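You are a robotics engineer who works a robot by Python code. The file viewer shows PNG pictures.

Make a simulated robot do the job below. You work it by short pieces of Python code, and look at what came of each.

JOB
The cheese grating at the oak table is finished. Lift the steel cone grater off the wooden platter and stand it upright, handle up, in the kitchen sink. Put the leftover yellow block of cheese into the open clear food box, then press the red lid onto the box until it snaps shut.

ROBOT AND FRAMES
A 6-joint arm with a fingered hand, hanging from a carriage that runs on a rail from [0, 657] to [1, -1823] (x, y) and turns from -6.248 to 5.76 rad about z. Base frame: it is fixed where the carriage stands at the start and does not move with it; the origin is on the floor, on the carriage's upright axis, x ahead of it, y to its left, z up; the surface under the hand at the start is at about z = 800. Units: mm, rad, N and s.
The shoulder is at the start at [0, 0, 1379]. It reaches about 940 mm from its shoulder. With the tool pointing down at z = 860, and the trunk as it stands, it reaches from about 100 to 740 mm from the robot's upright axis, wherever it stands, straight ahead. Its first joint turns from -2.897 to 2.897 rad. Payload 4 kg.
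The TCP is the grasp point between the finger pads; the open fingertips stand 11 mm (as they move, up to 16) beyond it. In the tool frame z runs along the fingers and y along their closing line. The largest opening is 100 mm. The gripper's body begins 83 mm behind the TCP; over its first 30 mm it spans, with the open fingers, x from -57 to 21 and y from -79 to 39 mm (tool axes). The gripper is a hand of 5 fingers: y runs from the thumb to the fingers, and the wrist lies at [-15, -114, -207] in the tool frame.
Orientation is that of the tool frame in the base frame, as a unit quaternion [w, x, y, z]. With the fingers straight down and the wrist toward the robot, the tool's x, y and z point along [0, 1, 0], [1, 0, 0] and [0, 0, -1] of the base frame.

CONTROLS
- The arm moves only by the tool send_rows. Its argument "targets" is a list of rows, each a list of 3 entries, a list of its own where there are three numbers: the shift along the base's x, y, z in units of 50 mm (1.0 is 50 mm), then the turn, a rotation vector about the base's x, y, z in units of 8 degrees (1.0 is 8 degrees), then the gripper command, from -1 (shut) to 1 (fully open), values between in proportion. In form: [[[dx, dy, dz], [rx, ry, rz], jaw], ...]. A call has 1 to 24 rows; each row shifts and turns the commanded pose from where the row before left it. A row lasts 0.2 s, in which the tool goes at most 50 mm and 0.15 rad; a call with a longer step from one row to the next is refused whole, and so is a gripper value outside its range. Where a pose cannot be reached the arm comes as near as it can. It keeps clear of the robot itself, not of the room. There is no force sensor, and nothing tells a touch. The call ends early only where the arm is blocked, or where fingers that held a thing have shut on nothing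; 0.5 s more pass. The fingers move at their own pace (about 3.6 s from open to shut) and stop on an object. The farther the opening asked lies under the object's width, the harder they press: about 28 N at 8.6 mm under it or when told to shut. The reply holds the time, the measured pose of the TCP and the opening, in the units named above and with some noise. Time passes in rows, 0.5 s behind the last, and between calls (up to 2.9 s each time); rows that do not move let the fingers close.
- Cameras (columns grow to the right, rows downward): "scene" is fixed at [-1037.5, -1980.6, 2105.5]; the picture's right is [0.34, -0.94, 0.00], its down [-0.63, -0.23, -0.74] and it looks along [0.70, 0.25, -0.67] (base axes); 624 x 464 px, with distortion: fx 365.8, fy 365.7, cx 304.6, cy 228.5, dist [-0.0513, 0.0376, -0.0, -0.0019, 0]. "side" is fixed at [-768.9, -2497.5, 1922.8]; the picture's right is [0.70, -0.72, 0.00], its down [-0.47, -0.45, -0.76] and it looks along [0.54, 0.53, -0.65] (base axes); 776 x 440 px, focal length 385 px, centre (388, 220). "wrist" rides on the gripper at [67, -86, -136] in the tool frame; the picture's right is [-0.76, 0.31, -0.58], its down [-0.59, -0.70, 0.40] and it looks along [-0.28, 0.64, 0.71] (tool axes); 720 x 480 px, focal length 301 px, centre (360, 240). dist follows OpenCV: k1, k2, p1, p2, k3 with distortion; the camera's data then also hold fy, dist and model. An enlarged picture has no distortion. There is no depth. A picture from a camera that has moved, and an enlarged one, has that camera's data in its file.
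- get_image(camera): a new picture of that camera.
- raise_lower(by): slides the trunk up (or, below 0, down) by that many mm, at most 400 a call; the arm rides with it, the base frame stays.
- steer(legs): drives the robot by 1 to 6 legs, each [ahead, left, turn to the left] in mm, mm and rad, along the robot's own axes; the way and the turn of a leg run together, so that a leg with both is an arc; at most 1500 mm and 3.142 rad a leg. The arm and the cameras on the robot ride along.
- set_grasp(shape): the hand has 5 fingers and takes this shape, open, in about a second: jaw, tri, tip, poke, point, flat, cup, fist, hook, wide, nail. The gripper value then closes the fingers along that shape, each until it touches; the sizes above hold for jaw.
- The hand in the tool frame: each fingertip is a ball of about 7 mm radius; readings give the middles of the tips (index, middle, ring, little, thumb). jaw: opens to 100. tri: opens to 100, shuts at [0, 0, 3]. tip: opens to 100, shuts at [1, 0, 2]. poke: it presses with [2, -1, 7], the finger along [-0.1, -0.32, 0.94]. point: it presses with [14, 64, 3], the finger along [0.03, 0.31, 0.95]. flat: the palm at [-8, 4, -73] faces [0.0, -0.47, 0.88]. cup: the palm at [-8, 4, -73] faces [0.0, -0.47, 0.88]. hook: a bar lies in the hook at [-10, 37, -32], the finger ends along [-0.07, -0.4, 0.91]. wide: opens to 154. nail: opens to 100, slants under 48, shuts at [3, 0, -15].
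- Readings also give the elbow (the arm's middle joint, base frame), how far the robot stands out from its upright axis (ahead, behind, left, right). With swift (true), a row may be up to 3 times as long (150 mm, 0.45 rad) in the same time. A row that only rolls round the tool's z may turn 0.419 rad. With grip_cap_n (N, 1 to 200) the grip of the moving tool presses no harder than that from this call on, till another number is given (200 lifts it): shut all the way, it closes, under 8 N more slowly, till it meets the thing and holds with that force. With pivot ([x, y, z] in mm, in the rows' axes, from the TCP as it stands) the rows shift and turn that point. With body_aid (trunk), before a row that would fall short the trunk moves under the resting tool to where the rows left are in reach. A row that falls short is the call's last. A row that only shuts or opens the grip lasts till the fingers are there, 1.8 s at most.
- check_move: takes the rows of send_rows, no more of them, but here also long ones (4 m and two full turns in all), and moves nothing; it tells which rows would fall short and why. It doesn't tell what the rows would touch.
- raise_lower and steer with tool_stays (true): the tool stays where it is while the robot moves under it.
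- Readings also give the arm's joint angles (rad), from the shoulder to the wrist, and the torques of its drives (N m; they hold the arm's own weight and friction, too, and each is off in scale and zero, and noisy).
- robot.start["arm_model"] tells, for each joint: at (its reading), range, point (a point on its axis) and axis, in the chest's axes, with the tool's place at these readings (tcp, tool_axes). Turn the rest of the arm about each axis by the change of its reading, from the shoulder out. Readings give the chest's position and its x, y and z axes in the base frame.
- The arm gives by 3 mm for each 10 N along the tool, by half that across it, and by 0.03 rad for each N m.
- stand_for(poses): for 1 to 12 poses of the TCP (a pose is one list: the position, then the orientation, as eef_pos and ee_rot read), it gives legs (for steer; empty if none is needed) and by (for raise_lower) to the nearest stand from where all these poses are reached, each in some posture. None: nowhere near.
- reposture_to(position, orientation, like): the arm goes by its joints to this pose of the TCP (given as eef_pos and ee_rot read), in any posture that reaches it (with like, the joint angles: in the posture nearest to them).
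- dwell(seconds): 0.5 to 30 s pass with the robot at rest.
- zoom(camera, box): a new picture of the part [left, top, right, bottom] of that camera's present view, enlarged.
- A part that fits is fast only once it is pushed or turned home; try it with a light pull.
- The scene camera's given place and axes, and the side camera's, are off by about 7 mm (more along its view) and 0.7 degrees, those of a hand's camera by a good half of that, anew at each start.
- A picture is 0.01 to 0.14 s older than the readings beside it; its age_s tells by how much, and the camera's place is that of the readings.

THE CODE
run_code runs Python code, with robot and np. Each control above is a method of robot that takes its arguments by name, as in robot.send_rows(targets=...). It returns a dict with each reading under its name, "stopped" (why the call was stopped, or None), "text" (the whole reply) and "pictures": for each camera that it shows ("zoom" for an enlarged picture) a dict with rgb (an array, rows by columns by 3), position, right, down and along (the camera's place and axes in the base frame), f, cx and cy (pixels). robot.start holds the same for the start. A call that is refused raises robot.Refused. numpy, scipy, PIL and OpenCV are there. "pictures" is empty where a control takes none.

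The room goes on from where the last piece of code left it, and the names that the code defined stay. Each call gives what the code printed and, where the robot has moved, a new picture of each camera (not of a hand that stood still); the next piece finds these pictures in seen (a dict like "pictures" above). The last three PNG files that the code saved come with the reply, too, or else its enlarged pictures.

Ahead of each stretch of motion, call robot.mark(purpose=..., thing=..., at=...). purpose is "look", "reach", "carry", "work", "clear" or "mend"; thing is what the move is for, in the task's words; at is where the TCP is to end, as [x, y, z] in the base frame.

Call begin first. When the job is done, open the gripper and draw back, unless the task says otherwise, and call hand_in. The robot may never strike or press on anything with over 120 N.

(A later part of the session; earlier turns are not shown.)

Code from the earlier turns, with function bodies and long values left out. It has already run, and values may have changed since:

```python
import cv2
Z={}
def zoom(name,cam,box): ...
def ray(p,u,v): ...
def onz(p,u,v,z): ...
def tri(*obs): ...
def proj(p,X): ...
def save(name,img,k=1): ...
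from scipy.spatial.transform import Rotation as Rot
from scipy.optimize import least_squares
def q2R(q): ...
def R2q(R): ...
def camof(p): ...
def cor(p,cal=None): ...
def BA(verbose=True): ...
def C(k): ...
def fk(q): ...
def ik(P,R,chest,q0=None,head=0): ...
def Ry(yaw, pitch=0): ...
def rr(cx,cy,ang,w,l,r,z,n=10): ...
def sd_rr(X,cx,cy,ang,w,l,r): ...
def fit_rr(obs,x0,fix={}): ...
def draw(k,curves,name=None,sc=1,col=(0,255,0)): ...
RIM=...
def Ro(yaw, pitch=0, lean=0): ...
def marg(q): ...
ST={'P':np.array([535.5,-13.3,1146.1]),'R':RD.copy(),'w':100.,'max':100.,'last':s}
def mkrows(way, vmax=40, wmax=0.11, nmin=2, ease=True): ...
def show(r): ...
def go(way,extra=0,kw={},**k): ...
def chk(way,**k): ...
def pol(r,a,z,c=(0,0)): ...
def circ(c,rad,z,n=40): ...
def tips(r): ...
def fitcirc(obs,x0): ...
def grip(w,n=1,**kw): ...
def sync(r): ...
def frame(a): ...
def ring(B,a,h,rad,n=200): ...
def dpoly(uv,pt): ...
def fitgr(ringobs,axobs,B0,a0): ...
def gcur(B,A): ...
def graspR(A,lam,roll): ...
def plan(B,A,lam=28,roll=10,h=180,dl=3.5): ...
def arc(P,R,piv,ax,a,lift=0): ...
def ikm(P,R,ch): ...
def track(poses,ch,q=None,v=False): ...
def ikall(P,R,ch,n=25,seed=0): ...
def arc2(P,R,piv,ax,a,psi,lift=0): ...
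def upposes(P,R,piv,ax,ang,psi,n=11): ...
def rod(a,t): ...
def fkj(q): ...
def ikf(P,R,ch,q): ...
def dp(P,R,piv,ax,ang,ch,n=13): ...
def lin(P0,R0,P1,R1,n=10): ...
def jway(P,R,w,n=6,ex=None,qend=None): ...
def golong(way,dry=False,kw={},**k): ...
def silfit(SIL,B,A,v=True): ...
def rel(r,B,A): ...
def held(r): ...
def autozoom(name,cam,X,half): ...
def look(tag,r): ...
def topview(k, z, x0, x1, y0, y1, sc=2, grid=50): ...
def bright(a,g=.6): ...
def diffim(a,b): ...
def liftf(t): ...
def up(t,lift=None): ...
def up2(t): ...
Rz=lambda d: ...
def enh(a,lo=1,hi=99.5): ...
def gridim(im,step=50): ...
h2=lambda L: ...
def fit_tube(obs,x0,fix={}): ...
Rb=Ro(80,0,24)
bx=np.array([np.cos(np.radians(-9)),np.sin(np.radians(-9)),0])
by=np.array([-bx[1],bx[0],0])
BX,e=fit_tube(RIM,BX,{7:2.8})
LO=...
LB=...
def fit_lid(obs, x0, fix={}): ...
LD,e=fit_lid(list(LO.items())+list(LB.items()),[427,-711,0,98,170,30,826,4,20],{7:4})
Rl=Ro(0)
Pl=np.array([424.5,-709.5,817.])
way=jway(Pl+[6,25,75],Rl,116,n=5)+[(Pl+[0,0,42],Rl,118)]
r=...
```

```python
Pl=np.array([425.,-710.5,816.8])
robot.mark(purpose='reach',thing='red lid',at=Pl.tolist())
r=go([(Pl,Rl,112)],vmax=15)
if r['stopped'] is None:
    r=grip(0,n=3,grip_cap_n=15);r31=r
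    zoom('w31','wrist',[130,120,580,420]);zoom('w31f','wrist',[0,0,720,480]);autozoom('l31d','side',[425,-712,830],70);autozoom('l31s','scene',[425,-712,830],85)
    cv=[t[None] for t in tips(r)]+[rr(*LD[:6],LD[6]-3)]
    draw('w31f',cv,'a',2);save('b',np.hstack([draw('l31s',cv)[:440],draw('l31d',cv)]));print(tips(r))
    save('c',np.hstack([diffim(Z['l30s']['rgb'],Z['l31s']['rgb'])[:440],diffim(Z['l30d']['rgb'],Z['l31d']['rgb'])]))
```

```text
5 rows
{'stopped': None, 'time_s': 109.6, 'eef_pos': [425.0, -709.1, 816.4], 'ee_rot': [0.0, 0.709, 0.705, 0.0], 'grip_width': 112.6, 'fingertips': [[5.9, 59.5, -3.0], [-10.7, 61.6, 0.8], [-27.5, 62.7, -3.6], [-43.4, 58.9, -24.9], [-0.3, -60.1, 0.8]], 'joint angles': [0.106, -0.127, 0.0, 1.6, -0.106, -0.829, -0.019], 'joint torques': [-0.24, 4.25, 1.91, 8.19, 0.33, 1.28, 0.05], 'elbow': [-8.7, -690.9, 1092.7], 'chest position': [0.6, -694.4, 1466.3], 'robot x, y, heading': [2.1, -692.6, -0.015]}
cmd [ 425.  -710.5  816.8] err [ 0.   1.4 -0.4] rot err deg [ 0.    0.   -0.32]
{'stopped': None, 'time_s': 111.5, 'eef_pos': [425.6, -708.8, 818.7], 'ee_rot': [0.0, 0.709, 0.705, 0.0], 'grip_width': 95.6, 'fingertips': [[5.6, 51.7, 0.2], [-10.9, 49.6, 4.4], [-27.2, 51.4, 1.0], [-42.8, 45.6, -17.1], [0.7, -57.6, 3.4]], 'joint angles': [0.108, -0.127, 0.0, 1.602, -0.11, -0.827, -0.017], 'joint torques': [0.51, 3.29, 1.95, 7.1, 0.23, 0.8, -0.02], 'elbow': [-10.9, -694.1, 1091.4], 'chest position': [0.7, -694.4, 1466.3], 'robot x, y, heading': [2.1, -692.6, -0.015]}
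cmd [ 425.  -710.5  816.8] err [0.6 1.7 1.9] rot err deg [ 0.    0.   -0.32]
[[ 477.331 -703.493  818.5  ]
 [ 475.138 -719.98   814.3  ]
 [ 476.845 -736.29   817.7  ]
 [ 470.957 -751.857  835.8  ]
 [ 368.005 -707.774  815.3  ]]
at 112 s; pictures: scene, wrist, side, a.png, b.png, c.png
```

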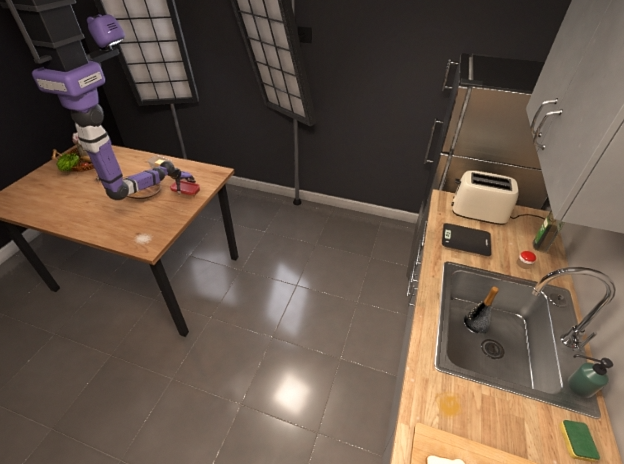

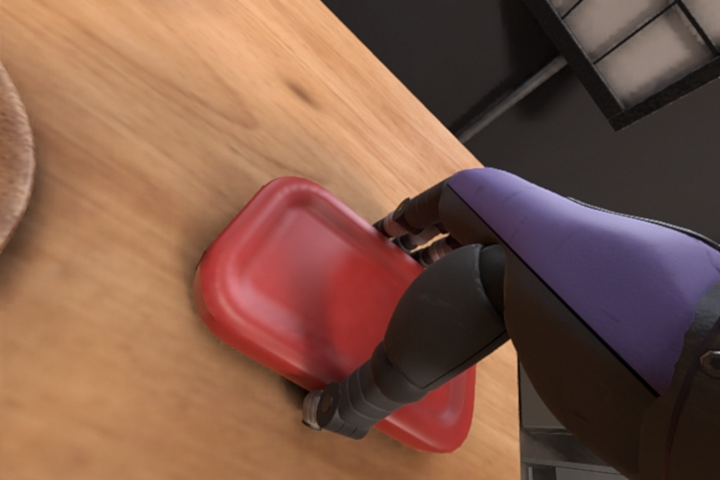

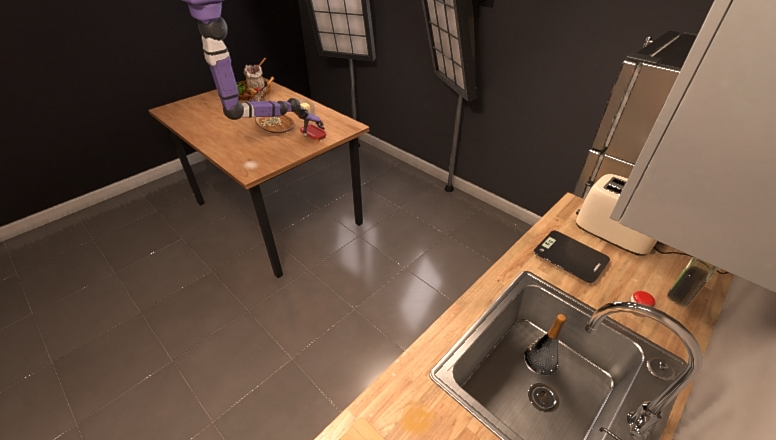

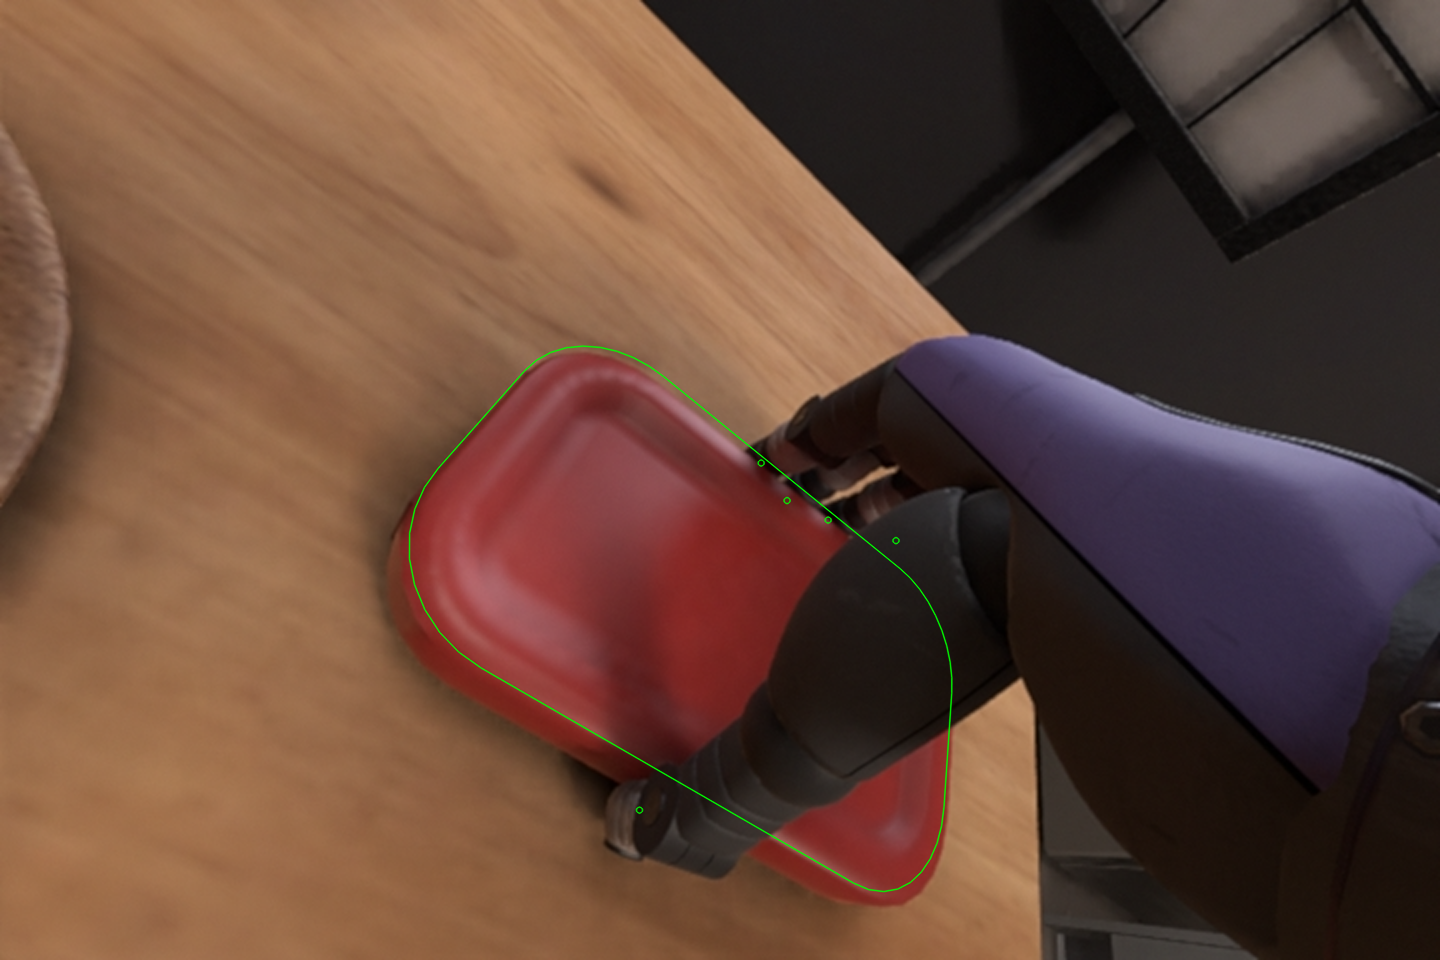

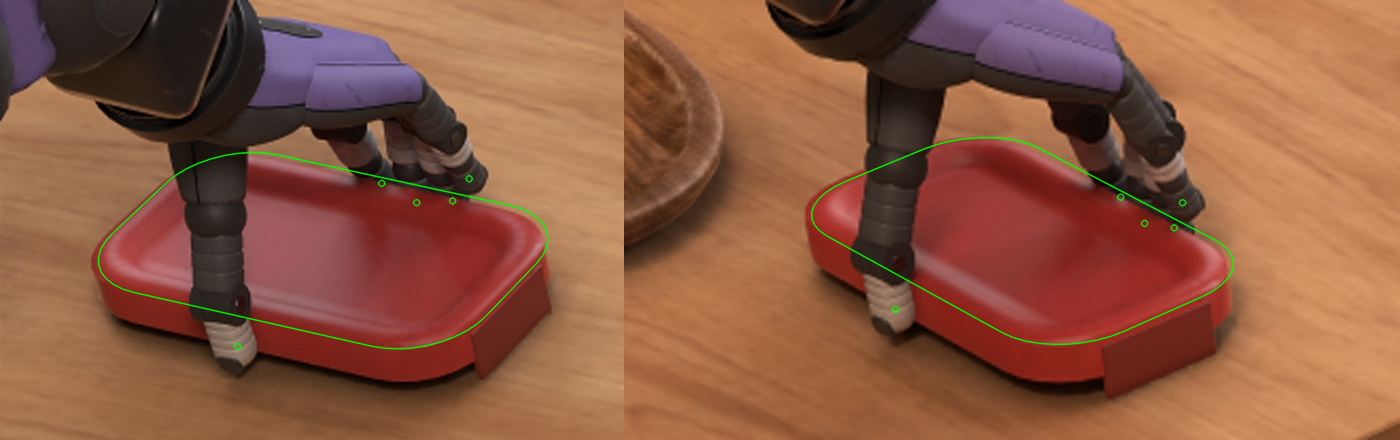

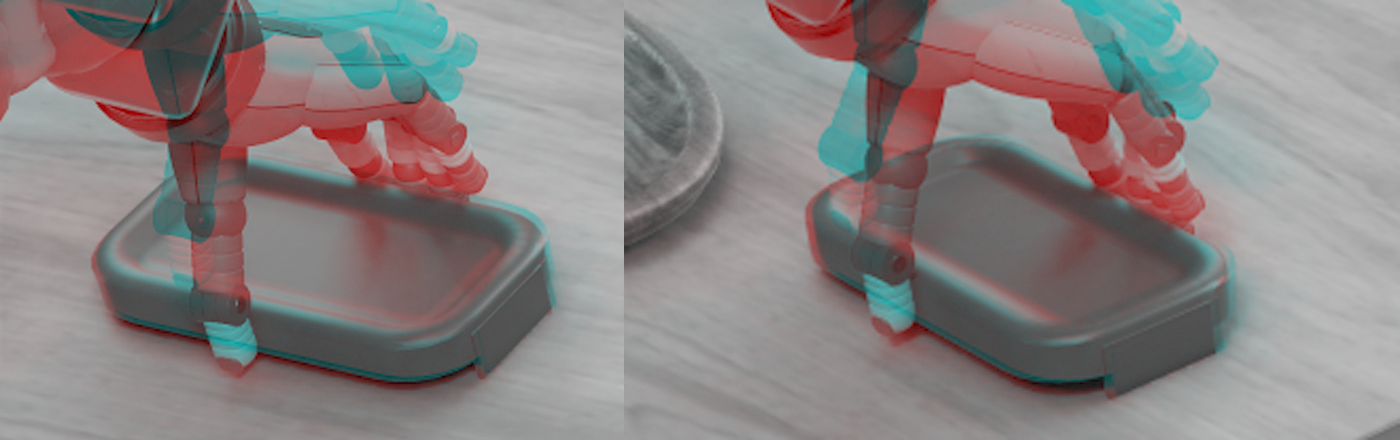

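```python
BC=np.array([570.4,-436.4,0]);Rp=Ro(-9.1)
Ph=BC+4.5*bx+3*by+[0,0,891]
robot.mark(purpose='carry',thing='red lid',at=[round(Ph[0]),round(Ph[1]),862])
way=[(ST['P']+[1,2,30],Rl,0),([455,-660,885],Ro(-2),0),([520,-540,903],Ro(-6),0),(Ph+[-8,-15,7],Rp,0),(Ph,Rp,0)]
r=golong(way,vmax=28,wmax=0.08);r32=r
zoom('w32f','wrist',[0,0,720,480]);zoom('w32','wrist',[130,160,610,480]);zoom('l32s','scene',[134,140,186,179]);zoom('l32d','side',[272,87,340,126])
cv=[rr(*BX[:7])]
save('a',gridim(draw('w32',cv,None,2),100));save('b',gridim(Z['l32s']['rgb']),2);save('c',gridim(Z['l32d']['rgb']),2)
```

```text
15 rows; margin,dq,z elbow,j5,wrist [   0.733    0.14  1093.3   1031.389 1023.687] [-0.614  0.54   0.     0.928  0.689 -0.848  0.109]
{'stopped': None, 'time_s': 115.1, 'eef_pos': [575.3, -433.2, 890.6], 'ee_rot': [-0.001, 0.761, 0.649, -0.001], 'grip_width': 95.3, 'fingertips': [[5.6, 51.7, 0.2], [-10.9, 49.6, 4.4], [-27.8, 51.6, 1.1], [-42.8, 45.6, -17.1], [0.7, -57.6, 3.4]], 'joint angles': [-0.634, 0.538, 0.0, 0.934, 0.689, -0.853, 0.105], 'joint torques': [0.07, 13.66, 2.78, 7.69, 0.31, 1.25, 0.19], 'elbow': [182.0, -564.4, 1168.3], 'chest position': [0.6, -694.4, 1466.3], 'robot x, y, heading': [2.1, -692.6, -0.015]}
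cmd [ 575.3 -434.1  891. ] err [-0.   0.9 -0.4] rot err deg [0.01 0.16 0.02]
at 115 s; pictures: scene, wrist, side, a.png, b.png, c.png
```

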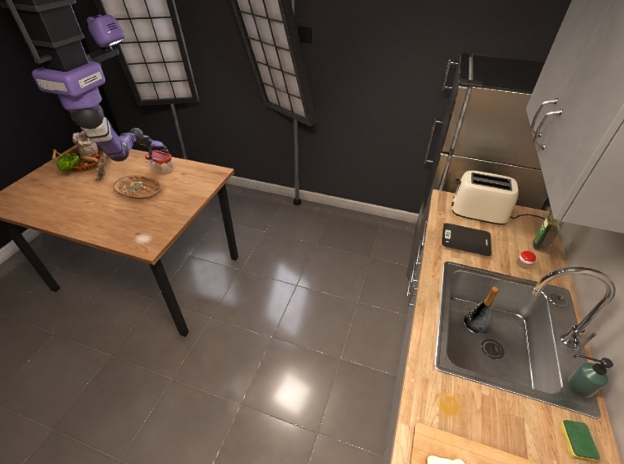

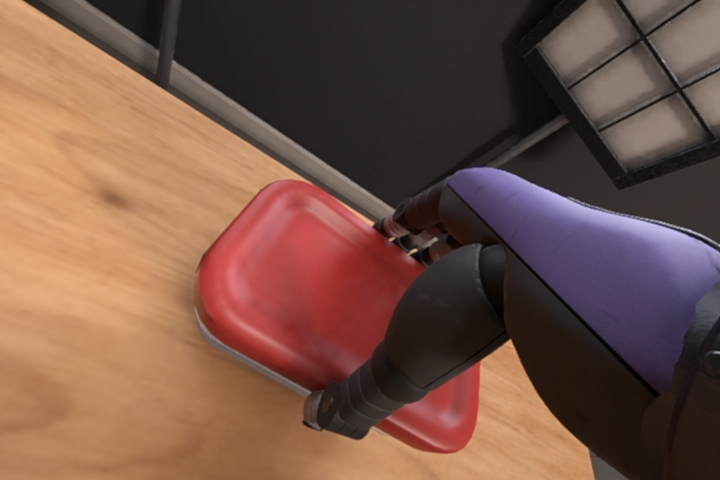

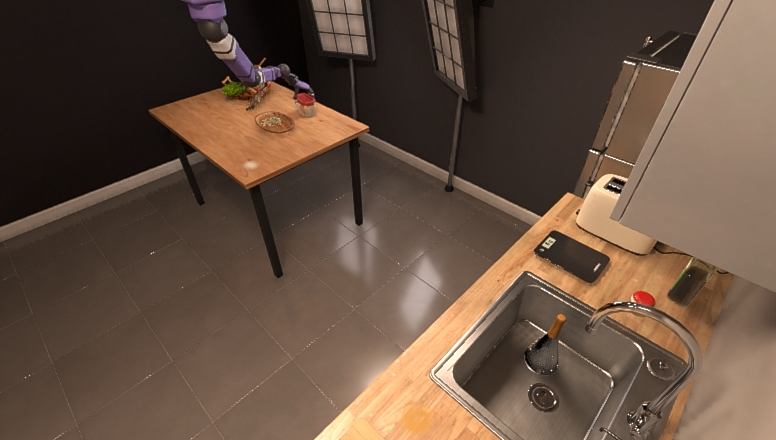

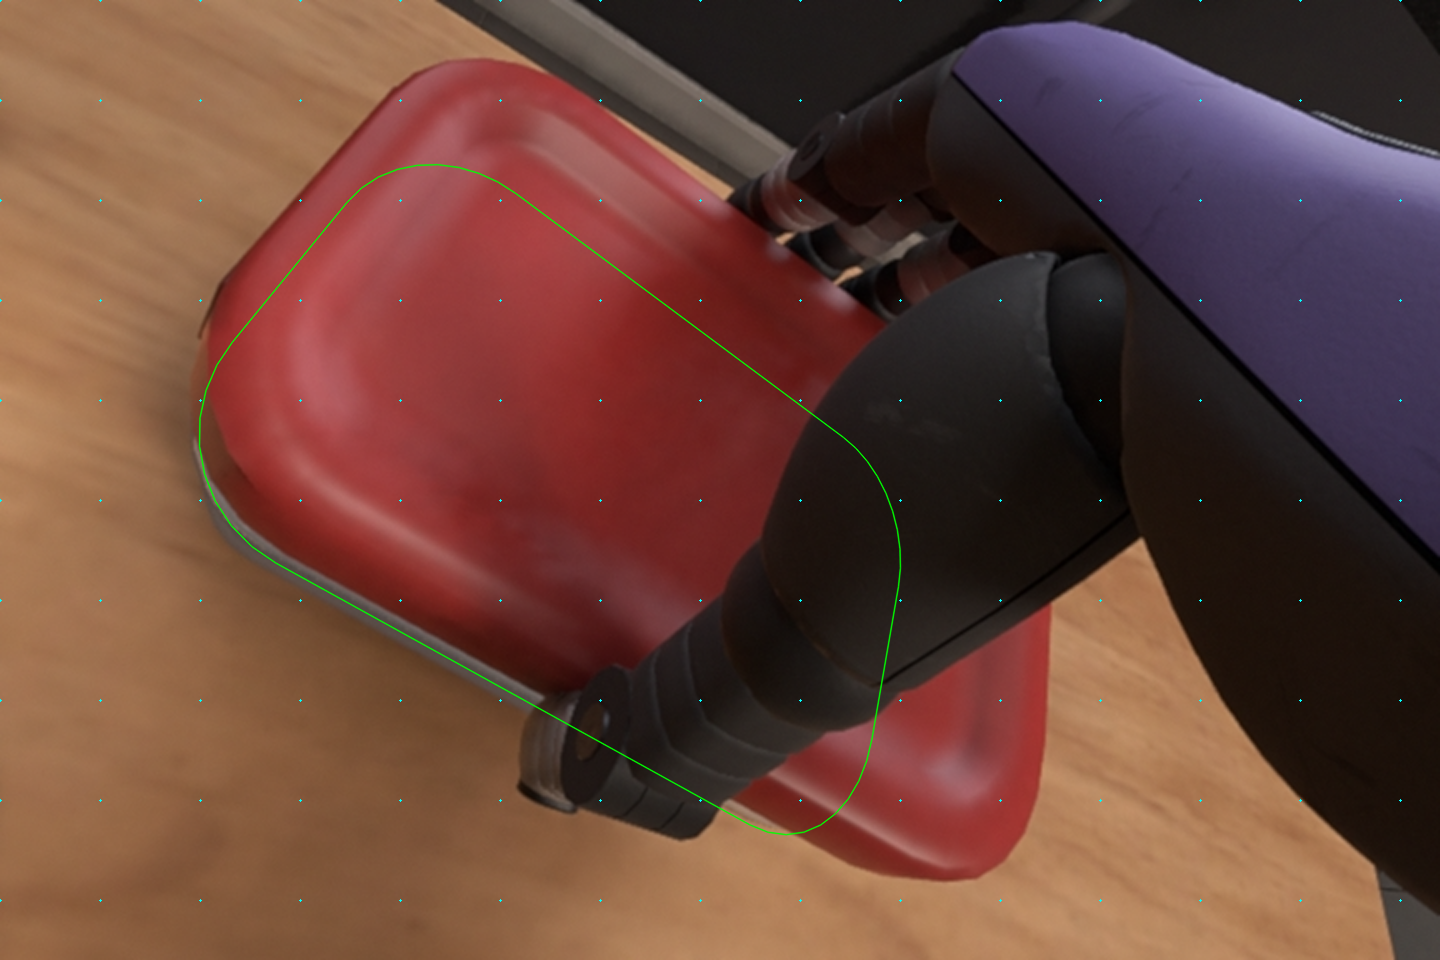

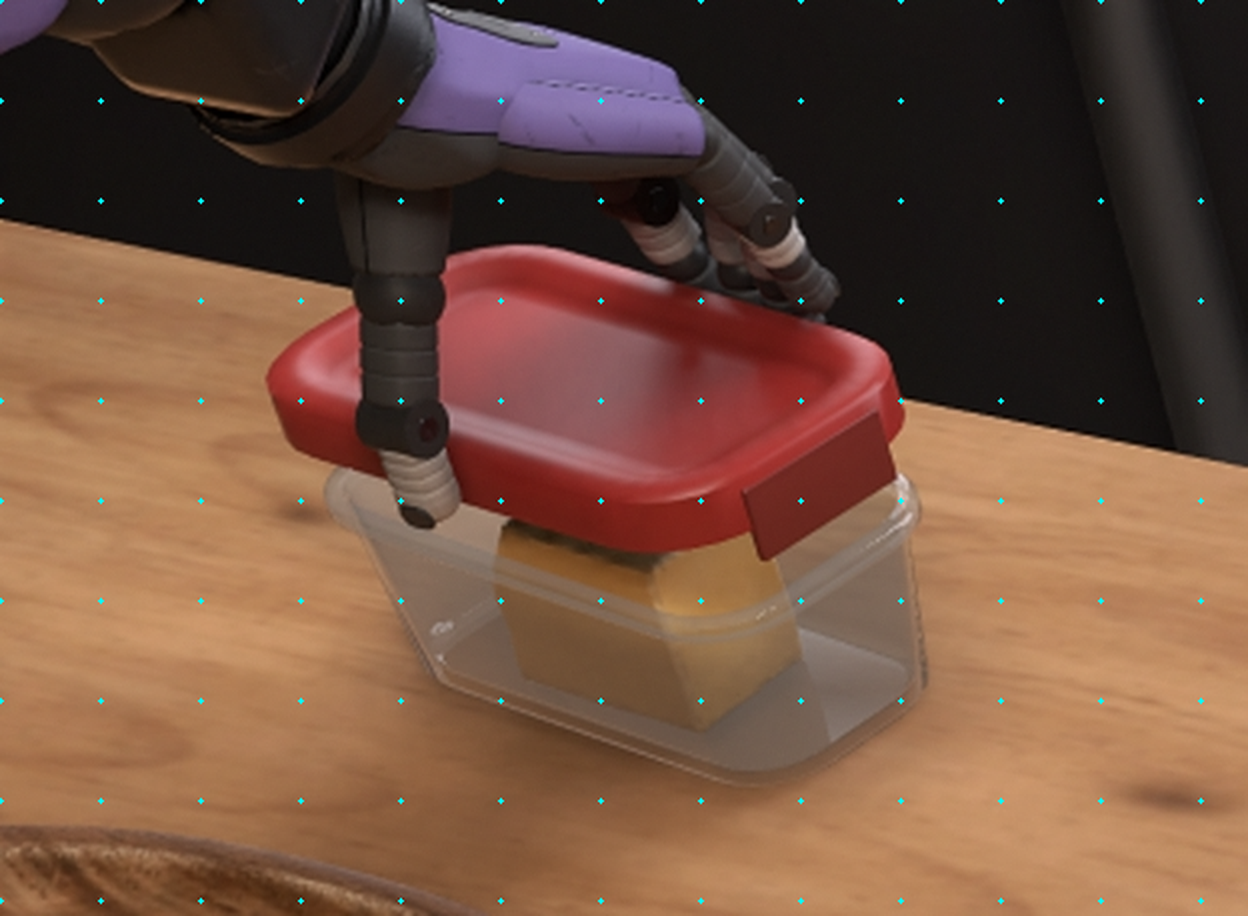

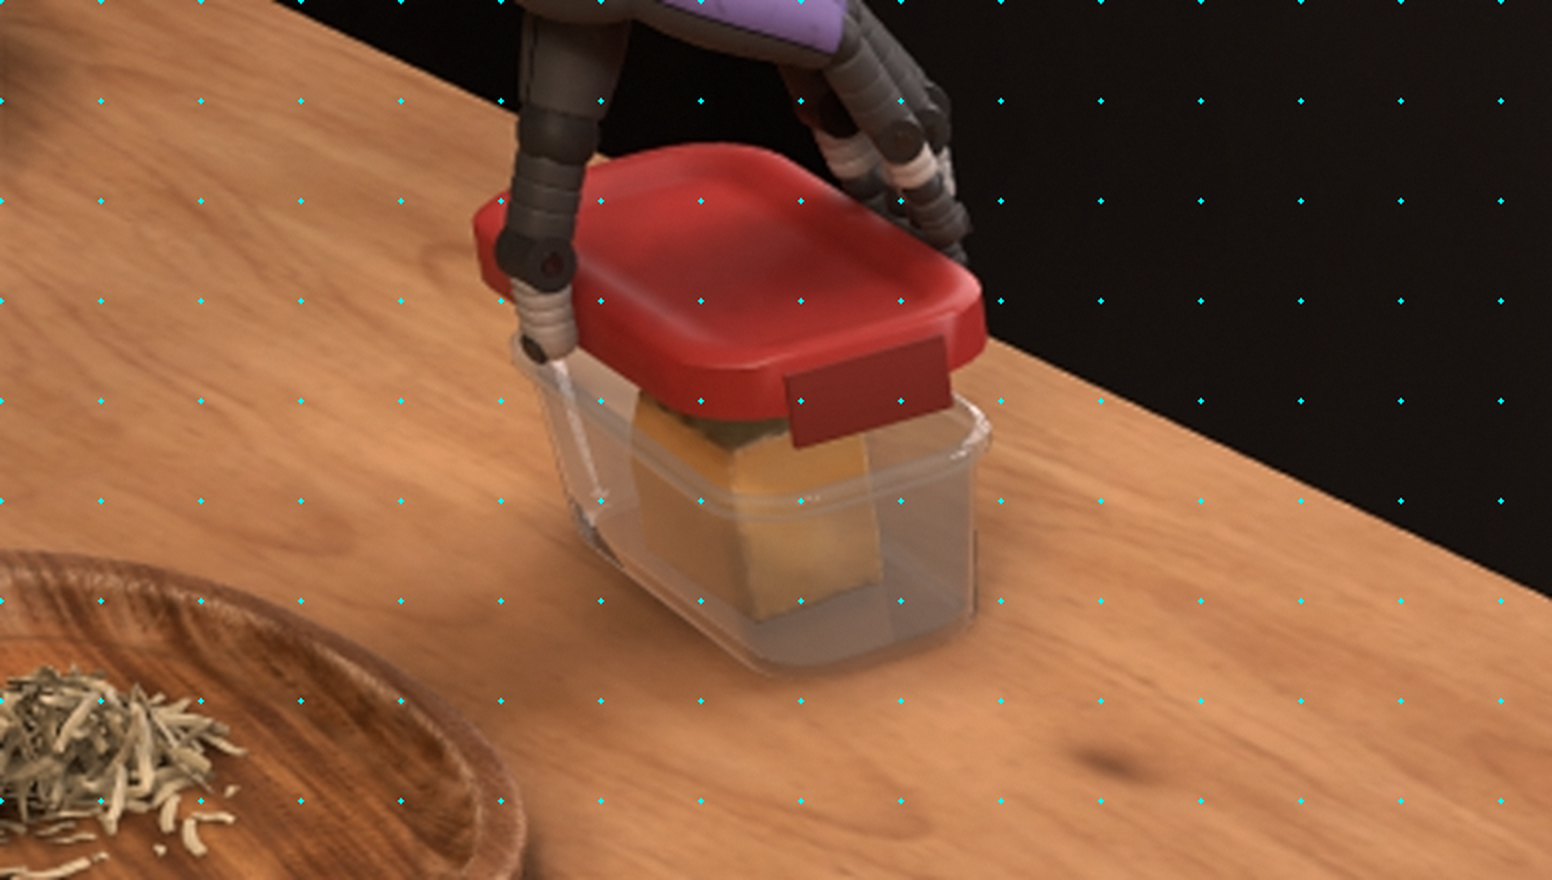

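```python
H32={'l32s':h2([(266,378),(280,352),(335,318),(460,255),(515,244),(560,250),(640,273),(845,329),(885,353),(905,412),(898,436),(720,543),(665,552),(610,545),(520,514),(350,467),(300,450)]),
'l32d':h2([(472,221),(485,203),(610,161),(670,145),(720,142),(770,152),(820,178),(975,277),(987,338),(970,360),(760,420),(715,420),(670,407),(610,366),(490,286)]),
'w32':h2([(430,68),(475,58),(530,68),(600,112),(680,169),(1051,630),(1046,720),(1034,820),(1005,865),(960,881),(890,876),(840,859),(760,821),(520,684),(420,628),(300,560),(245,522),(208,468),(191,400),(195,355)])}
T30={'w30':h2([(640,93),(685,86),(740,97),(850,180),(950,255),(1080,351),(1155,755),(1135,795),(1090,823),(800,708),(650,626),(500,540),(450,495),(420,440),(410,380)])}
TABS={'l32s':h2([(743,491),(878,412),(895,480),(764,562)]),'l32d':h2([(784,376),(944,336),(951,406),(795,448)])}
def lid_res(obs,pose,sh):
    # pose: centre of top plane xyz, rotvec deg ; sh: w,l,r,edge,height
    Rm=Rot.from_euler('z',pose[5],degrees=True).as_matrix()@Rot.from_rotvec(np.radians([pose[3],pose[4],0])).as_matrix()
    O=(obs[0]-pose[:3])@Rm;D=obs[1]@Rm;out=[]
    for z,ins in [(-sh[3]+sh[3]*np.sin(t),sh[3]*(1-np.cos(t))) for t in np.linspace(0,np.pi/2,12)]+[(-sh[4],0),(-sh[4]/2,0)]:
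        X=O+D*((z-O[:,2])/D[:,2])[:,None];out.append(sd_rr(X,0,0,0,*sh[:3])+ins)
    return np.min(out,0)
def rays(items):
    R_=[ray(C(k),u,v) for k,pts in items for u,v in pts];return np.array([a for a,b in R_]),np.array([b for a,b in R_])
oT=rays(list(LO.items())+list(LB.items())+list(T30.items()));oH=rays(H32.items())
f=lambda x:np.r_[lid_res(oT,np.r_[x[:3],0,0,x[3]],x[10:]),lid_res(oH,x[4:10],x[10:]),(x[13]-4)/2]
o=least_squares(f,[424,-712,827,0,570,-436,900,0,0,-9,98,169,31,4,18],loss='soft_l1')
SH=o.x[10:];LP=o.x[4:10];print(o.x[:4],'\nhover',LP,'\nshape',SH,np.std(o.fun),np.sqrt(np.diag(np.linalg.inv(o.jac.T@o.jac)))[4:10]*np.std(o.fun))
for ks in (['l32s','l32d'],['w32']):
    ob=rays([(k,H32[k]) for k in ks]);oo=least_squares(lambda x:lid_res(ob,x,SH),LP);print(ks,oo.x,np.std(oo.fun))
for k in H32:
    ob=rays([(k,H32[k])]);oo=least_squares(lambda x:lid_res(ob,np.r_[x[:2],LP[2:5],x[2]],SH),LP[[0,1,5]]);print(k,oo.x)
for a,b in zip(*TABS.values()):
    X=tri((C('l32s'),*a),(C('l32d'),*b));print((X[0]-BC)@np.c_[bx,by,[0,0,1]],X[1])
print(fit_tube({'l32s':h2([(324,495),(333,473),(350,530),(905,478),(921,508),(912,532)]),'l32d':h2([(511,348),(520,372),(965,399),(992,430),(982,456)])},BX,{i:BX[i] for i in (2,3,4,5,7)}))
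```

```text
[ 423.973 -713.013  827.41    -0.354] 
hover [ 569.692 -435.95   901.316   -2.1      1.188   -9.163] 
shape [ 97.6   169.103  29.522   2.98   17.015] 0.9638809237195842 [0.311 0.374 0.6   0.203 0.363 0.323]
['l32s', 'l32d'] [ 571.215 -434.878  900.411   -2.007    1.145   -8.998] 0.7440393702365338
['w32'] [ 569.615 -434.557  901.556   -2.557    2.424   -9.689] 0.31021132146357194
l32s [ 570.367 -436.003   -8.868]
l32d [ 569.675 -436.559   -9.456]
w32 [ 569.129 -435.355   -9.31 ]
[-25.139 -83.155 898.851] [0.4, 0.4]
[ 24.478 -83.549 897.036] [0.1, 0.1]
[ 23.509 -83.788 876.566] [0.1, 0.1]
[-25.477 -83.625 877.603] [0.0, 0.0]
(array([ 573.004, -434.034,   -9.115,   92.122,  162.588,   27.656,
        856.448,    2.8  ]), array([ 0.5,  0.8, -0.8, -0.1,  0.3,  0.5, -0.1,  0.1, -0.3, -0.2,  0.3]))
at 115 s; pictures: none, as the robot has not moved
```

```python
Q=Rot.from_rotvec(np.radians(2.1*bx-1.4*by+np.array([0,0,.1]))).as_matrix()
Lc=LP[:3].copy();Pn=Lc+Q@(ST['P']-Lc)+[0.8,-0.6,0];Rp2=Q@ST['R']
robot.mark(purpose='carry',thing='red lid',at=(Pn-[0,0,32]).round(0).tolist())
r=go([(Pn-[0,0,10],Rp2,0),(Pn-[0,0,25],Rp2,0)],vmax=7);r33=r
def lidlook(tag):
    zoom('w'+tag,'wrist',[130,160,610,480]);zoom('l'+tag+'s','scene',[134,140,186,179]);zoom('l'+tag+'d','side',[272,87,340,126])
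lidlook('33')
zt=LP[2]-25
cv=[rr(570.4,-436.4,-9.1,*SH[:3],zt-2),rr(570.4,-436.4,-9.1,*SH[:3],zt-SH[4])]
save('a',np.hstack([draw('w33',cv),diffim(Z['w32']['rgb'],Z['w33']['rgb'])]));draw('l33s',cv,'b',2);draw('l33d',cv,'c',2);
```

```text
6 rows
{'stopped': None, 'time_s': 116.6, 'eef_pos': [576.3, -434.0, 866.9], 'ee_rot': [-0.003, 0.76, 0.649, 0.021], 'grip_width': 95.5, 'fingertips': [[5.0, 51.7, 1.1], [-10.9, 49.6, 4.4], [-27.8, 51.6, 1.1], [-42.8, 45.6, -17.1], [0.7, -57.6, 3.4]], 'joint angles': [-0.614, 0.52, 0.0, 0.871, 0.59, -0.759, 0.216], 'joint torques': [0.53, 13.02, 2.53, 7.86, 0.36, 1.16, 0.12], 'elbow': [179.3, -572.3, 1163.2], 'chest position': [0.6, -694.4, 1466.3], 'robot x, y, heading': [2.1, -692.6, -0.017]}
cmd [ 576.4 -434.4  866.2] err [-0.1  0.4  0.7] rot err deg [-0.03  0.1  -0.01]
at 117 s; pictures: scene, wrist, side, a.png, b.png, c.png
```

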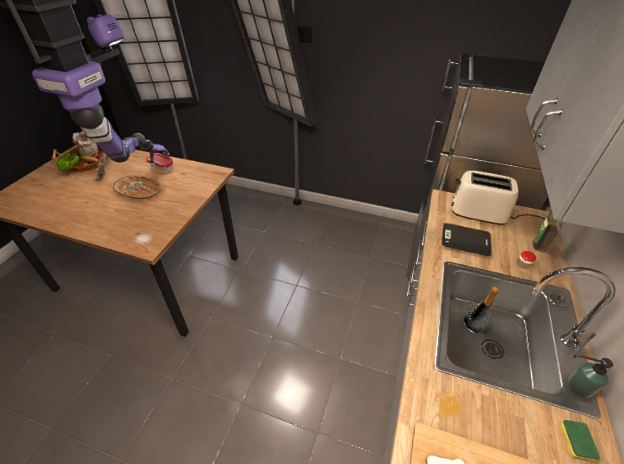

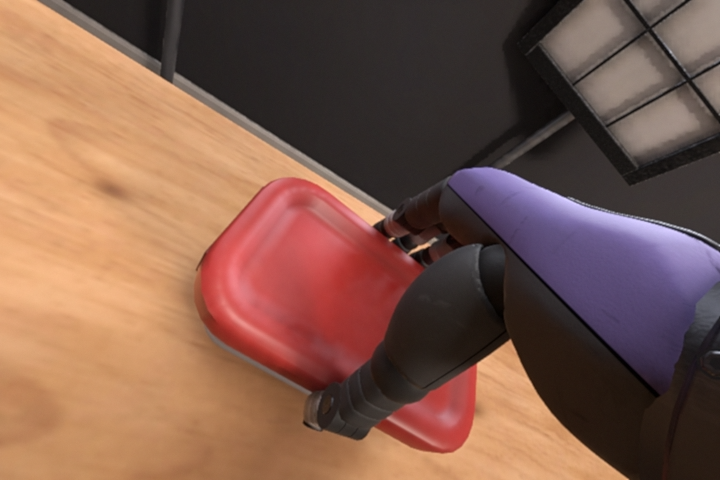

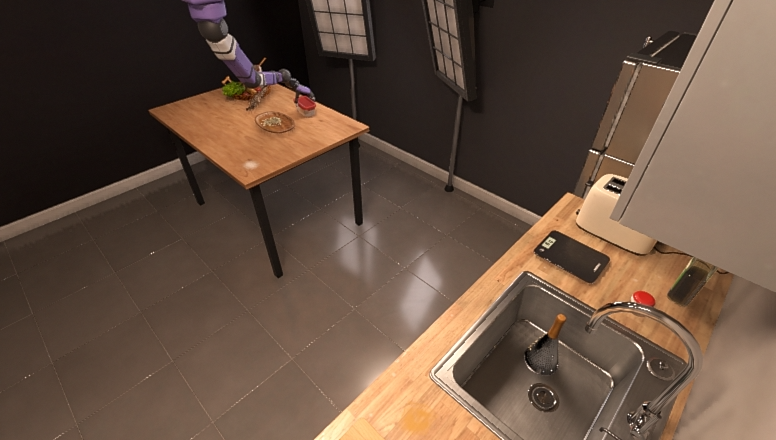

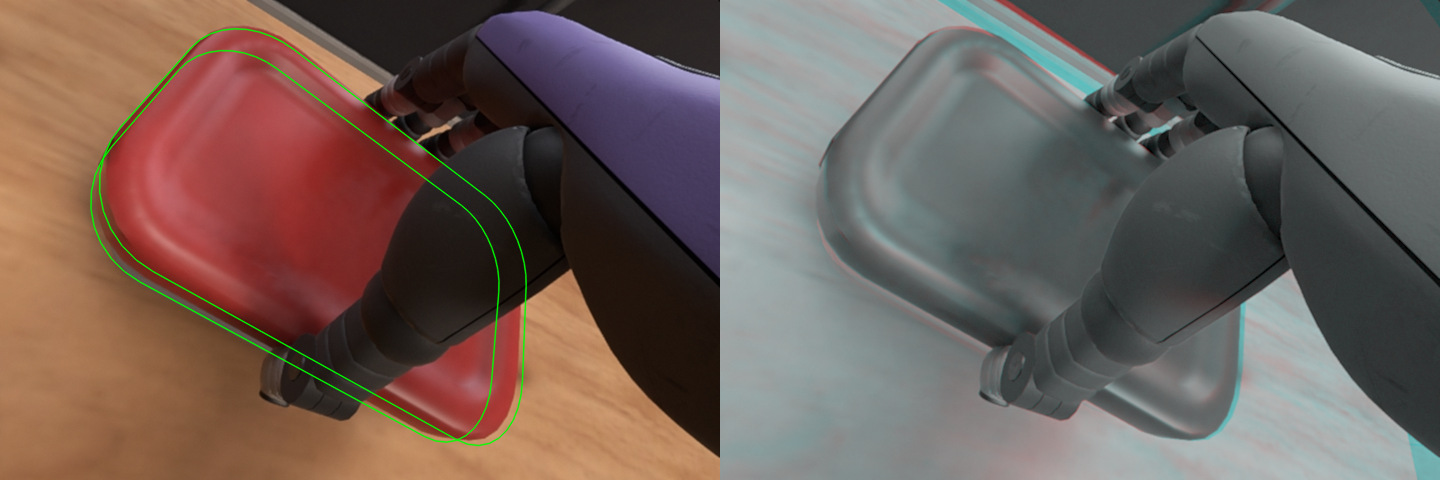

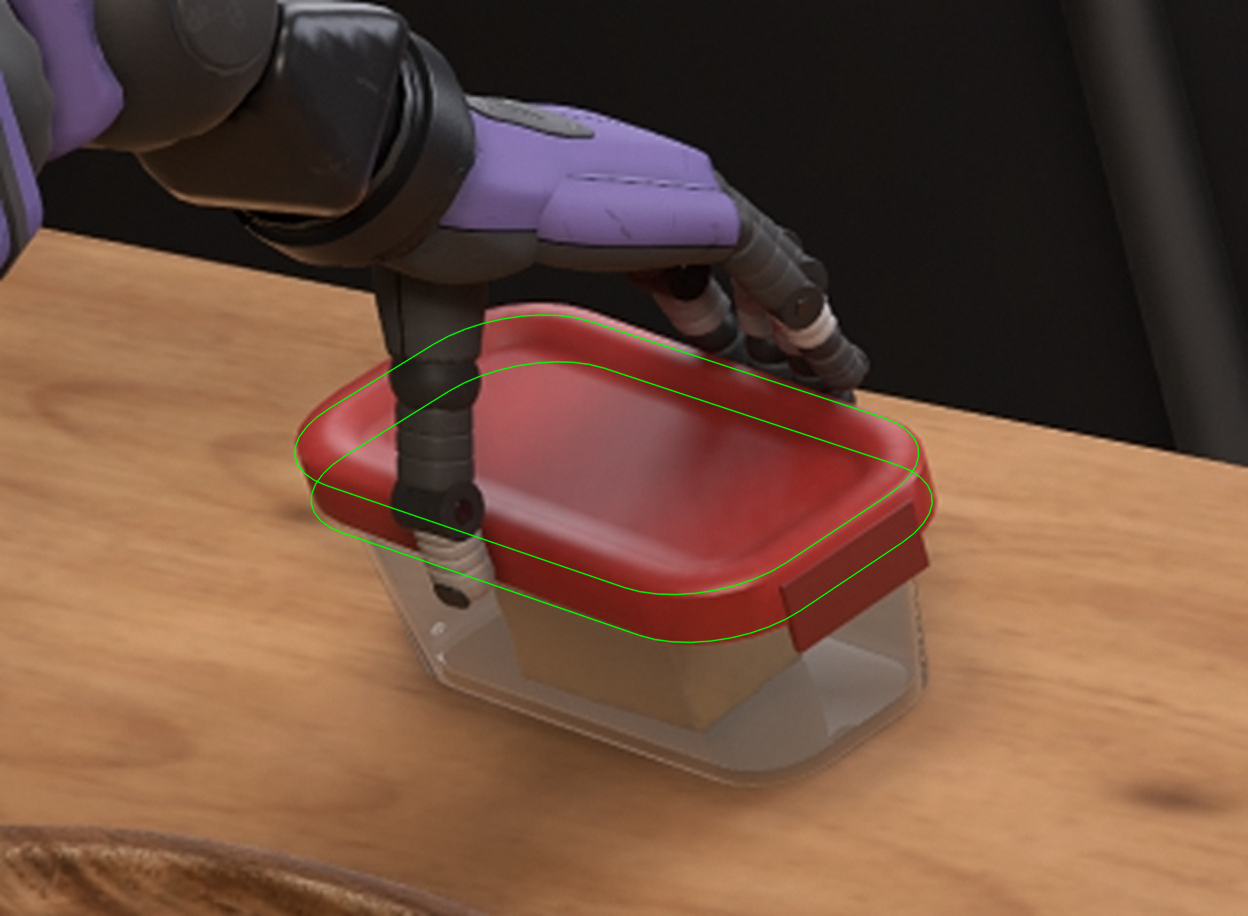

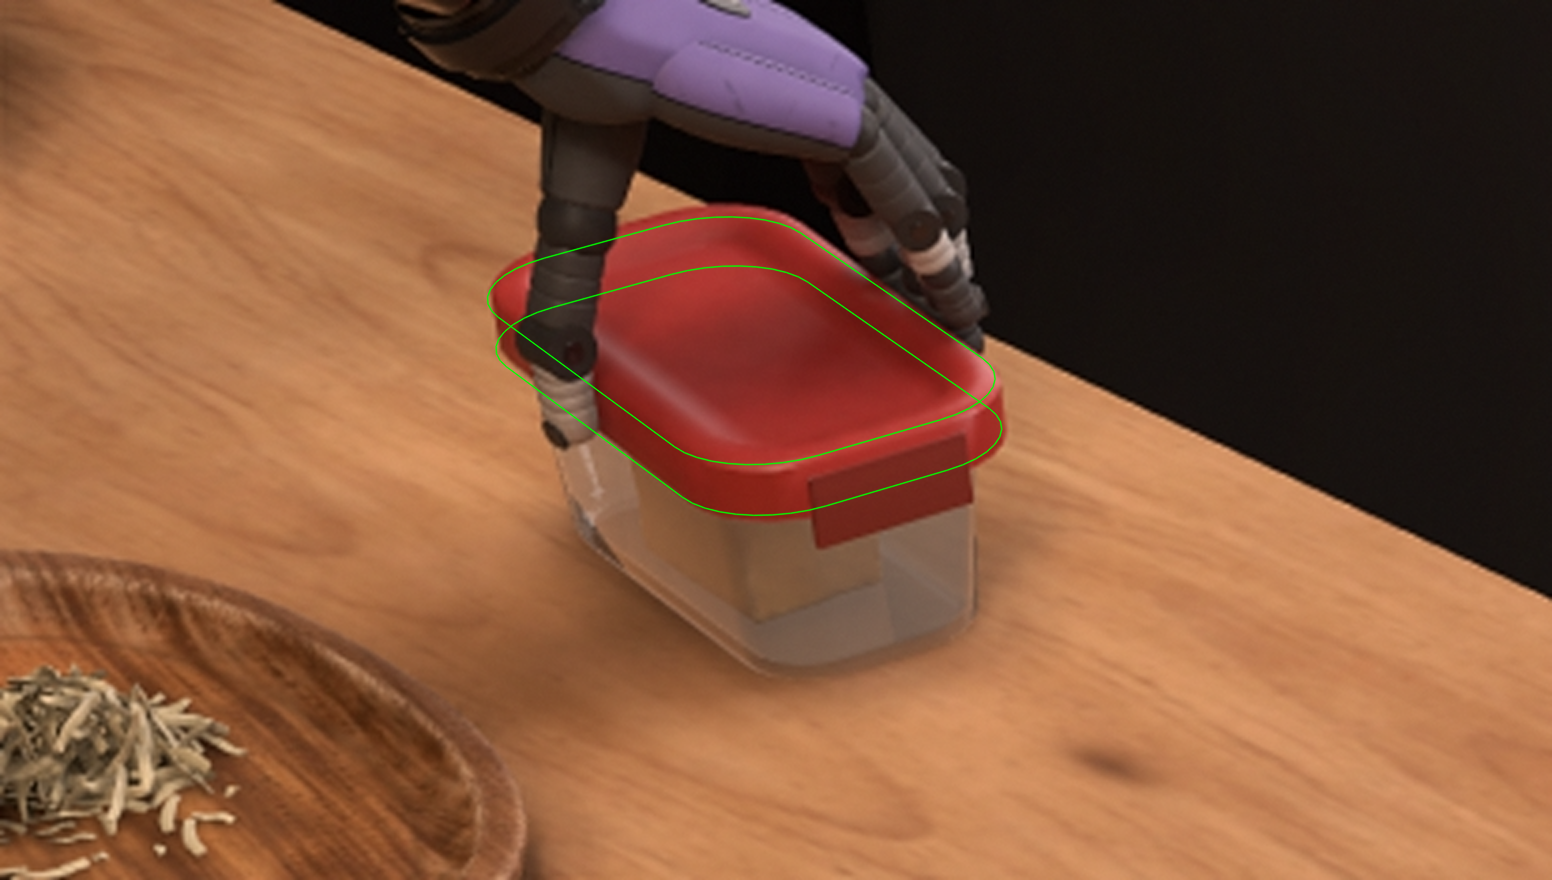

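```python
from scipy.ndimage import map_coordinates, gaussian_filter
from scipy.spatial import ConvexHull
def lid_pts(pose,sh):
    Rm=Rot.from_euler('z',pose[5],degrees=True).as_matrix()@Rot.from_rotvec(np.radians([pose[3],pose[4],0])).as_matrix()
    L=[rr(0,0,0,sh[0]-2*i,sh[1]-2*i,sh[2]-i,z,14) for z,i in [(-sh[3]+sh[3]*np.sin(t),sh[3]*(1-np.cos(t))) for t in np.linspace(0,np.pi/2,5)]+[(-sh[4],0)]]
    return np.vstack(L)@Rm.T+pose[:3],Rm
def edges(k,pose,sh,r=None,n=150,half=9):
    p=C(k);X,Rm=lid_pts(pose,sh);uv=proj(p,X);hv=uv[ConvexHull(uv).vertices];hv=np.vstack([hv,hv[:1]])
    d=np.r_[0,np.cumsum(np.linalg.norm(np.diff(hv,axis=0),axis=1))];g=lambda t:np.c_[np.interp(t%d[-1],d,hv[:,0]),np.interp(t%d[-1],d,hv[:,1])]
    t=np.linspace(0,d[-1],n,endpoint=False);P=g(t);T=g(t+2)-g(t-2);T/=np.linalg.norm(T,axis=1,keepdims=True);N=np.c_[T[:,1],-T[:,0]]
    N*=np.sign(((P-hv.mean(0))*N).sum(1))[:,None]
    im=p['rgb'].astype(float);red=gaussian_filter(im[...,0]-1.75*im[...,1]+0.55*im[...,2],.8)
    mask=np.zeros(red.shape,np.uint8)
    for sy in (-1,1):
        tab=np.array([[x,sy*y,z] for x in(-28,28) for y in (83,88) for z in(-4,-27)])@Rm.T+pose[:3]
        if camof(Z[k])=='wrist' or sy<0: cv2.fillConvexPoly(mask,cv2.convexHull(proj(p,tab).astype(np.int32)),1)
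    if r is not None:
        Rr=q2R(r['ee_rot']);tp=tips(r)[4];a=proj(p,[tp,tp-Rr[:,2]*100+Rr[:,1]*0]);w=int(30*p['f']/((tp-p['position'])@p['along']))
        if camof(Z[k])!='wrist': cv2.line(mask,tuple(a[0].astype(int).tolist()),tuple(a[1].astype(int).tolist()),1,w)
        else: cv2.fillPoly(mask,[np.array([(250,340),(370,250),(420,140),(720,100),(720,290),(500,310),(385,420),(250,420)])],1)
    s_=np.arange(-half,half+.01,.25);out=[]
    for a,nn in zip(P,N):
        if not(10<a[0]<red.shape[1]-10 and 10<a[1]<red.shape[0]-10) or mask[int(a[1]),int(a[0])]: continue
        q=a+s_[:,None]*nn;v=map_coordinates(red,[q[:,1],q[:,0]],order=1);dv=v[8:]-v[:-8];i=dv.argmin()
        if dv[i]<-7 and 2<i<len(dv)-3 and v[min(i+16,len(v)-1)]<22: out.append(tuple(q[i+4]))
    return out
def autofit(keys,pose,r=None,sh=None,v=True):
    sh=SH if sh is None else sh;pose=np.array(pose,float)
    for it in range(3):
        E={k:edges(k,pose,sh,r) for k in keys};ob=rays(E.items())
        o=least_squares(lambda x:lid_res(ob,x,sh),pose,loss='soft_l1',f_scale=.5);pose=o.x
    if v: print(keys,[len(e) for e in E.values()],'offset',((pose[:3]-BC)@np.c_[bx,by,[0,0,1]]).round(2),'tilt/yaw',pose[3:].round(2),'rms',np.std(o.fun).round(2))
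    return pose,E
p32,E32=autofit(['l32s','l32d','w32'],LP,r32);p33,E33=autofit(['l33s','l33d','w33'],[570.4,-436.4,877,1,0,-9],r33)
pT,ET=autofit(['lds','ldd','w3l'],[424,-713,827,0,0,0])
obs=[rays(E.items()) for E in (E32,E33,ET)]
o=least_squares(lambda x:np.r_[np.concatenate([lid_res(ob,x[6*i:6*i+6],x[18:]) for i,ob in enumerate(obs)]),(x[21]-3)/1],np.r_[p32,p33,pT,SH],loss='soft_l1',f_scale=.5);print(o.x[18:],np.std(o.fun));SH=o.x[18:]
for tag,r_,p in (('32',r32,p32),('33',r33,p33)):
    for ks in (['l%ss'%tag,'l%sd'%tag,'w'+tag],['l%ss'%tag,'l%sd'%tag],['w'+tag]): autofit(ks,p,r_)
print(autofit(['lds','ldd'],pT)[0],autofit(['w3l'],pT)[0])
ims=[]
for k,e in E33.items():
    im=Z[k]['rgb'].copy()
    for u,v in e: cv2.circle(im,(int(round(u)),int(round(v))),1,(0,255,0),-1)
    ims.append(im[:440])
save('a',np.hstack(ims));save('b',np.hstack([diffim(Z['l32s']['rgb'],Z['l33s']['rgb'])[:440],diffim(Z['l32d']['rgb'],Z['l33d']['rgb'])]))
```

```text
['l32s', 'l32d', 'w32'] [93, 99, 69] offset [ -0.72   0.54 901.44] tilt/yaw [-2.07  1.16 -9.02] rms 0.89
['l33s', 'l33d', 'w33'] [96, 96, 73] offset [  1.33  -0.34 876.74] tilt/yaw [ 1.65 -0.04 -8.92] rms 0.75
['lds', 'ldd', 'w3l'] [130, 126, 110] offset [-100.99 -295.5   827.59] tilt/yaw [ 0.02  0.22 -0.09] rms 0.37
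[ 97.707 170.98   31.139   1.777  15.165] 0.661600803877346
['l32s', 'l32d', 'w32'] [90, 99, 80] offset [ -0.82   0.53 900.2 ] tilt/yaw [-1.82  0.47 -8.81] rms 0.79
['l32s', 'l32d'] [91, 96] offset [  0.46   2.38 899.19] tilt/yaw [-1.77  0.39 -8.82] rms 0.89
['w32'] [82] offset [ -1.24   1.47 900.2 ] tilt/yaw [-2.3   0.54 -9.36] rms 0.2
['l33s', 'l33d', 'w33'] [95, 95, 81] offset [  1.32  -0.11 875.39] tilt/yaw [ 1.86 -0.72 -8.84] rms 0.75
['l33s', 'l33d'] [95, 96] offset [  2.     0.93 874.89] tilt/yaw [ 1.82 -0.92 -8.95] rms 0.52
['w33'] [83] offset [  1.44  -0.79 873.83] tilt/yaw [ 1.52 -0.95 -9.1 ] rms 0.21
['lds', 'ldd'] [131, 125] offset [ -99.84 -293.59  825.03] tilt/yaw [ 0.17 -0.65  0.1 ] rms 0.24
['w3l'] [123] offset [-101.13 -295.67  826.12] tilt/yaw [ 0.21 -0.12 -0.12] rms 0.18
[ 425.866 -710.758  825.032    0.171   -0.648    0.099] [ 424.266 -712.612  826.118    0.206   -0.117   -0.117]
at 117 s; pictures: b.png
```

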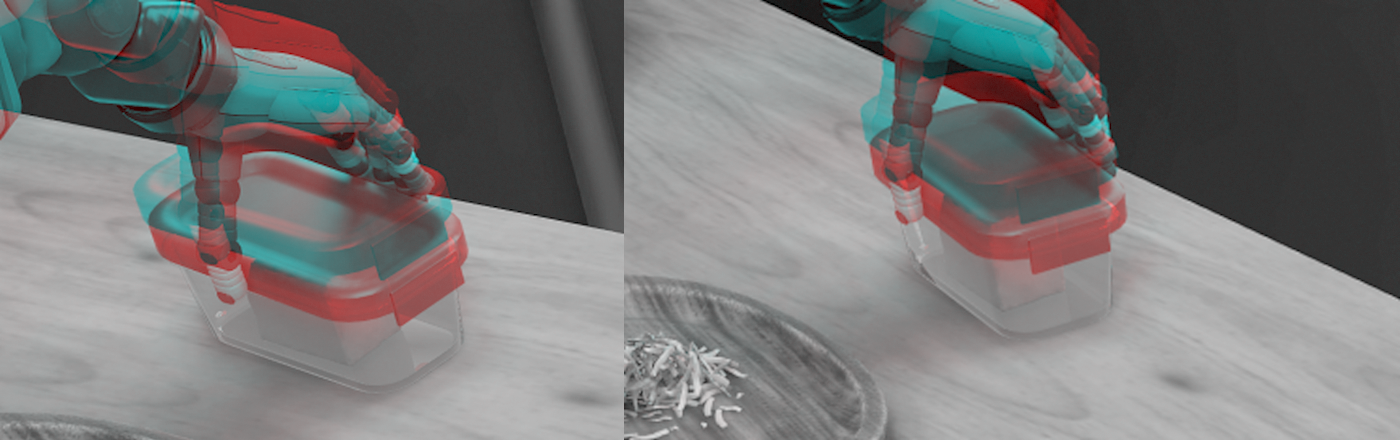

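```python
Q=Rot.from_rotvec(np.radians(-1.2*bx+0.4*by)).as_matrix();Rp3=Q@ST['R']
Pn=ST['P']-1.4*bx+0.7*by
robot.mark(purpose='work',thing='red lid',at=(Pn-[0,0,5]).round(0).tolist())
r=go([(Pn-[0,0,.5],ST['R'],0),(Pn-[0,0,5],Rp3,0)],vmax=1.8,ease=False);r34=r
lidlook('34')
def lidfit(tag,p,r):
    out=[autofit(ks,p,r)[0] for ks in (['l%ss'%tag,'l%sd'%tag,'w'+tag],['l%ss'%tag,'l%sd'%tag],['w'+tag])];return out[0]
p34=lidfit('34',[570.4,-436.4,872,0.5,0,-9],r)
def pair(a,b): return np.hstack([diffim(Z['l%ss'%a]['rgb'],Z['l%ss'%b]['rgb'])[:440],diffim(Z['l%sd'%a]['rgb'],Z['l%sd'%b]['rgb'])])
def both(a): return np.hstack([Z['l%ss'%a]['rgb'][:440],Z['l%sd'%a]['rgb']])
save('a',np.vstack([both('34'),pair('33','34')]));save('b',diffim(Z['w33']['rgb'],Z['w34']['rgb']))
```

```text
4 rows
{'stopped': None, 'time_s': 117.7, 'eef_pos': [574.9, -433.4, 860.6], 'ee_rot': [0.001, 0.761, 0.649, 0.011], 'grip_width': 95.5, 'fingertips': [[5.0, 51.7, 1.1], [-10.9, 49.6, 4.4], [-27.8, 51.6, 1.1], [-42.8, 45.6, -17.1], [0.7, -57.6, 3.4]], 'joint angles': [-0.621, 0.541, 0.0, 0.824, 0.599, -0.745, 0.216], 'joint torques': [-0.48, 14.18, 2.92, 7.59, 0.45, 1.25, 0.16], 'elbow': [182.8, -565.2, 1170.7], 'chest position': [0.6, -694.4, 1466.3], 'robot x, y, heading': [2.1, -692.6, -0.015]}
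cmd [ 575.1 -433.5  861.2] err [-0.2  0.1 -0.6] rot err deg [-0.    0.09 -0.09]
['l34s', 'l34d', 'w34'] [100, 96, 80] offset [  0.18   0.1  870.55] tilt/yaw [-0.6  -0.41 -8.65] rms 1.16
['l34s', 'l34d'] [100, 96] offset [  1.67   1.99 869.56] tilt/yaw [-0.57 -0.44 -9.  ] rms 0.99
['w34'] [82] offset [ -0.32   0.6  869.07] tilt/yaw [-1.06 -0.35 -9.19] rms 0.2
at 118 s; pictures: scene, wrist, side, a.png, b.png
```

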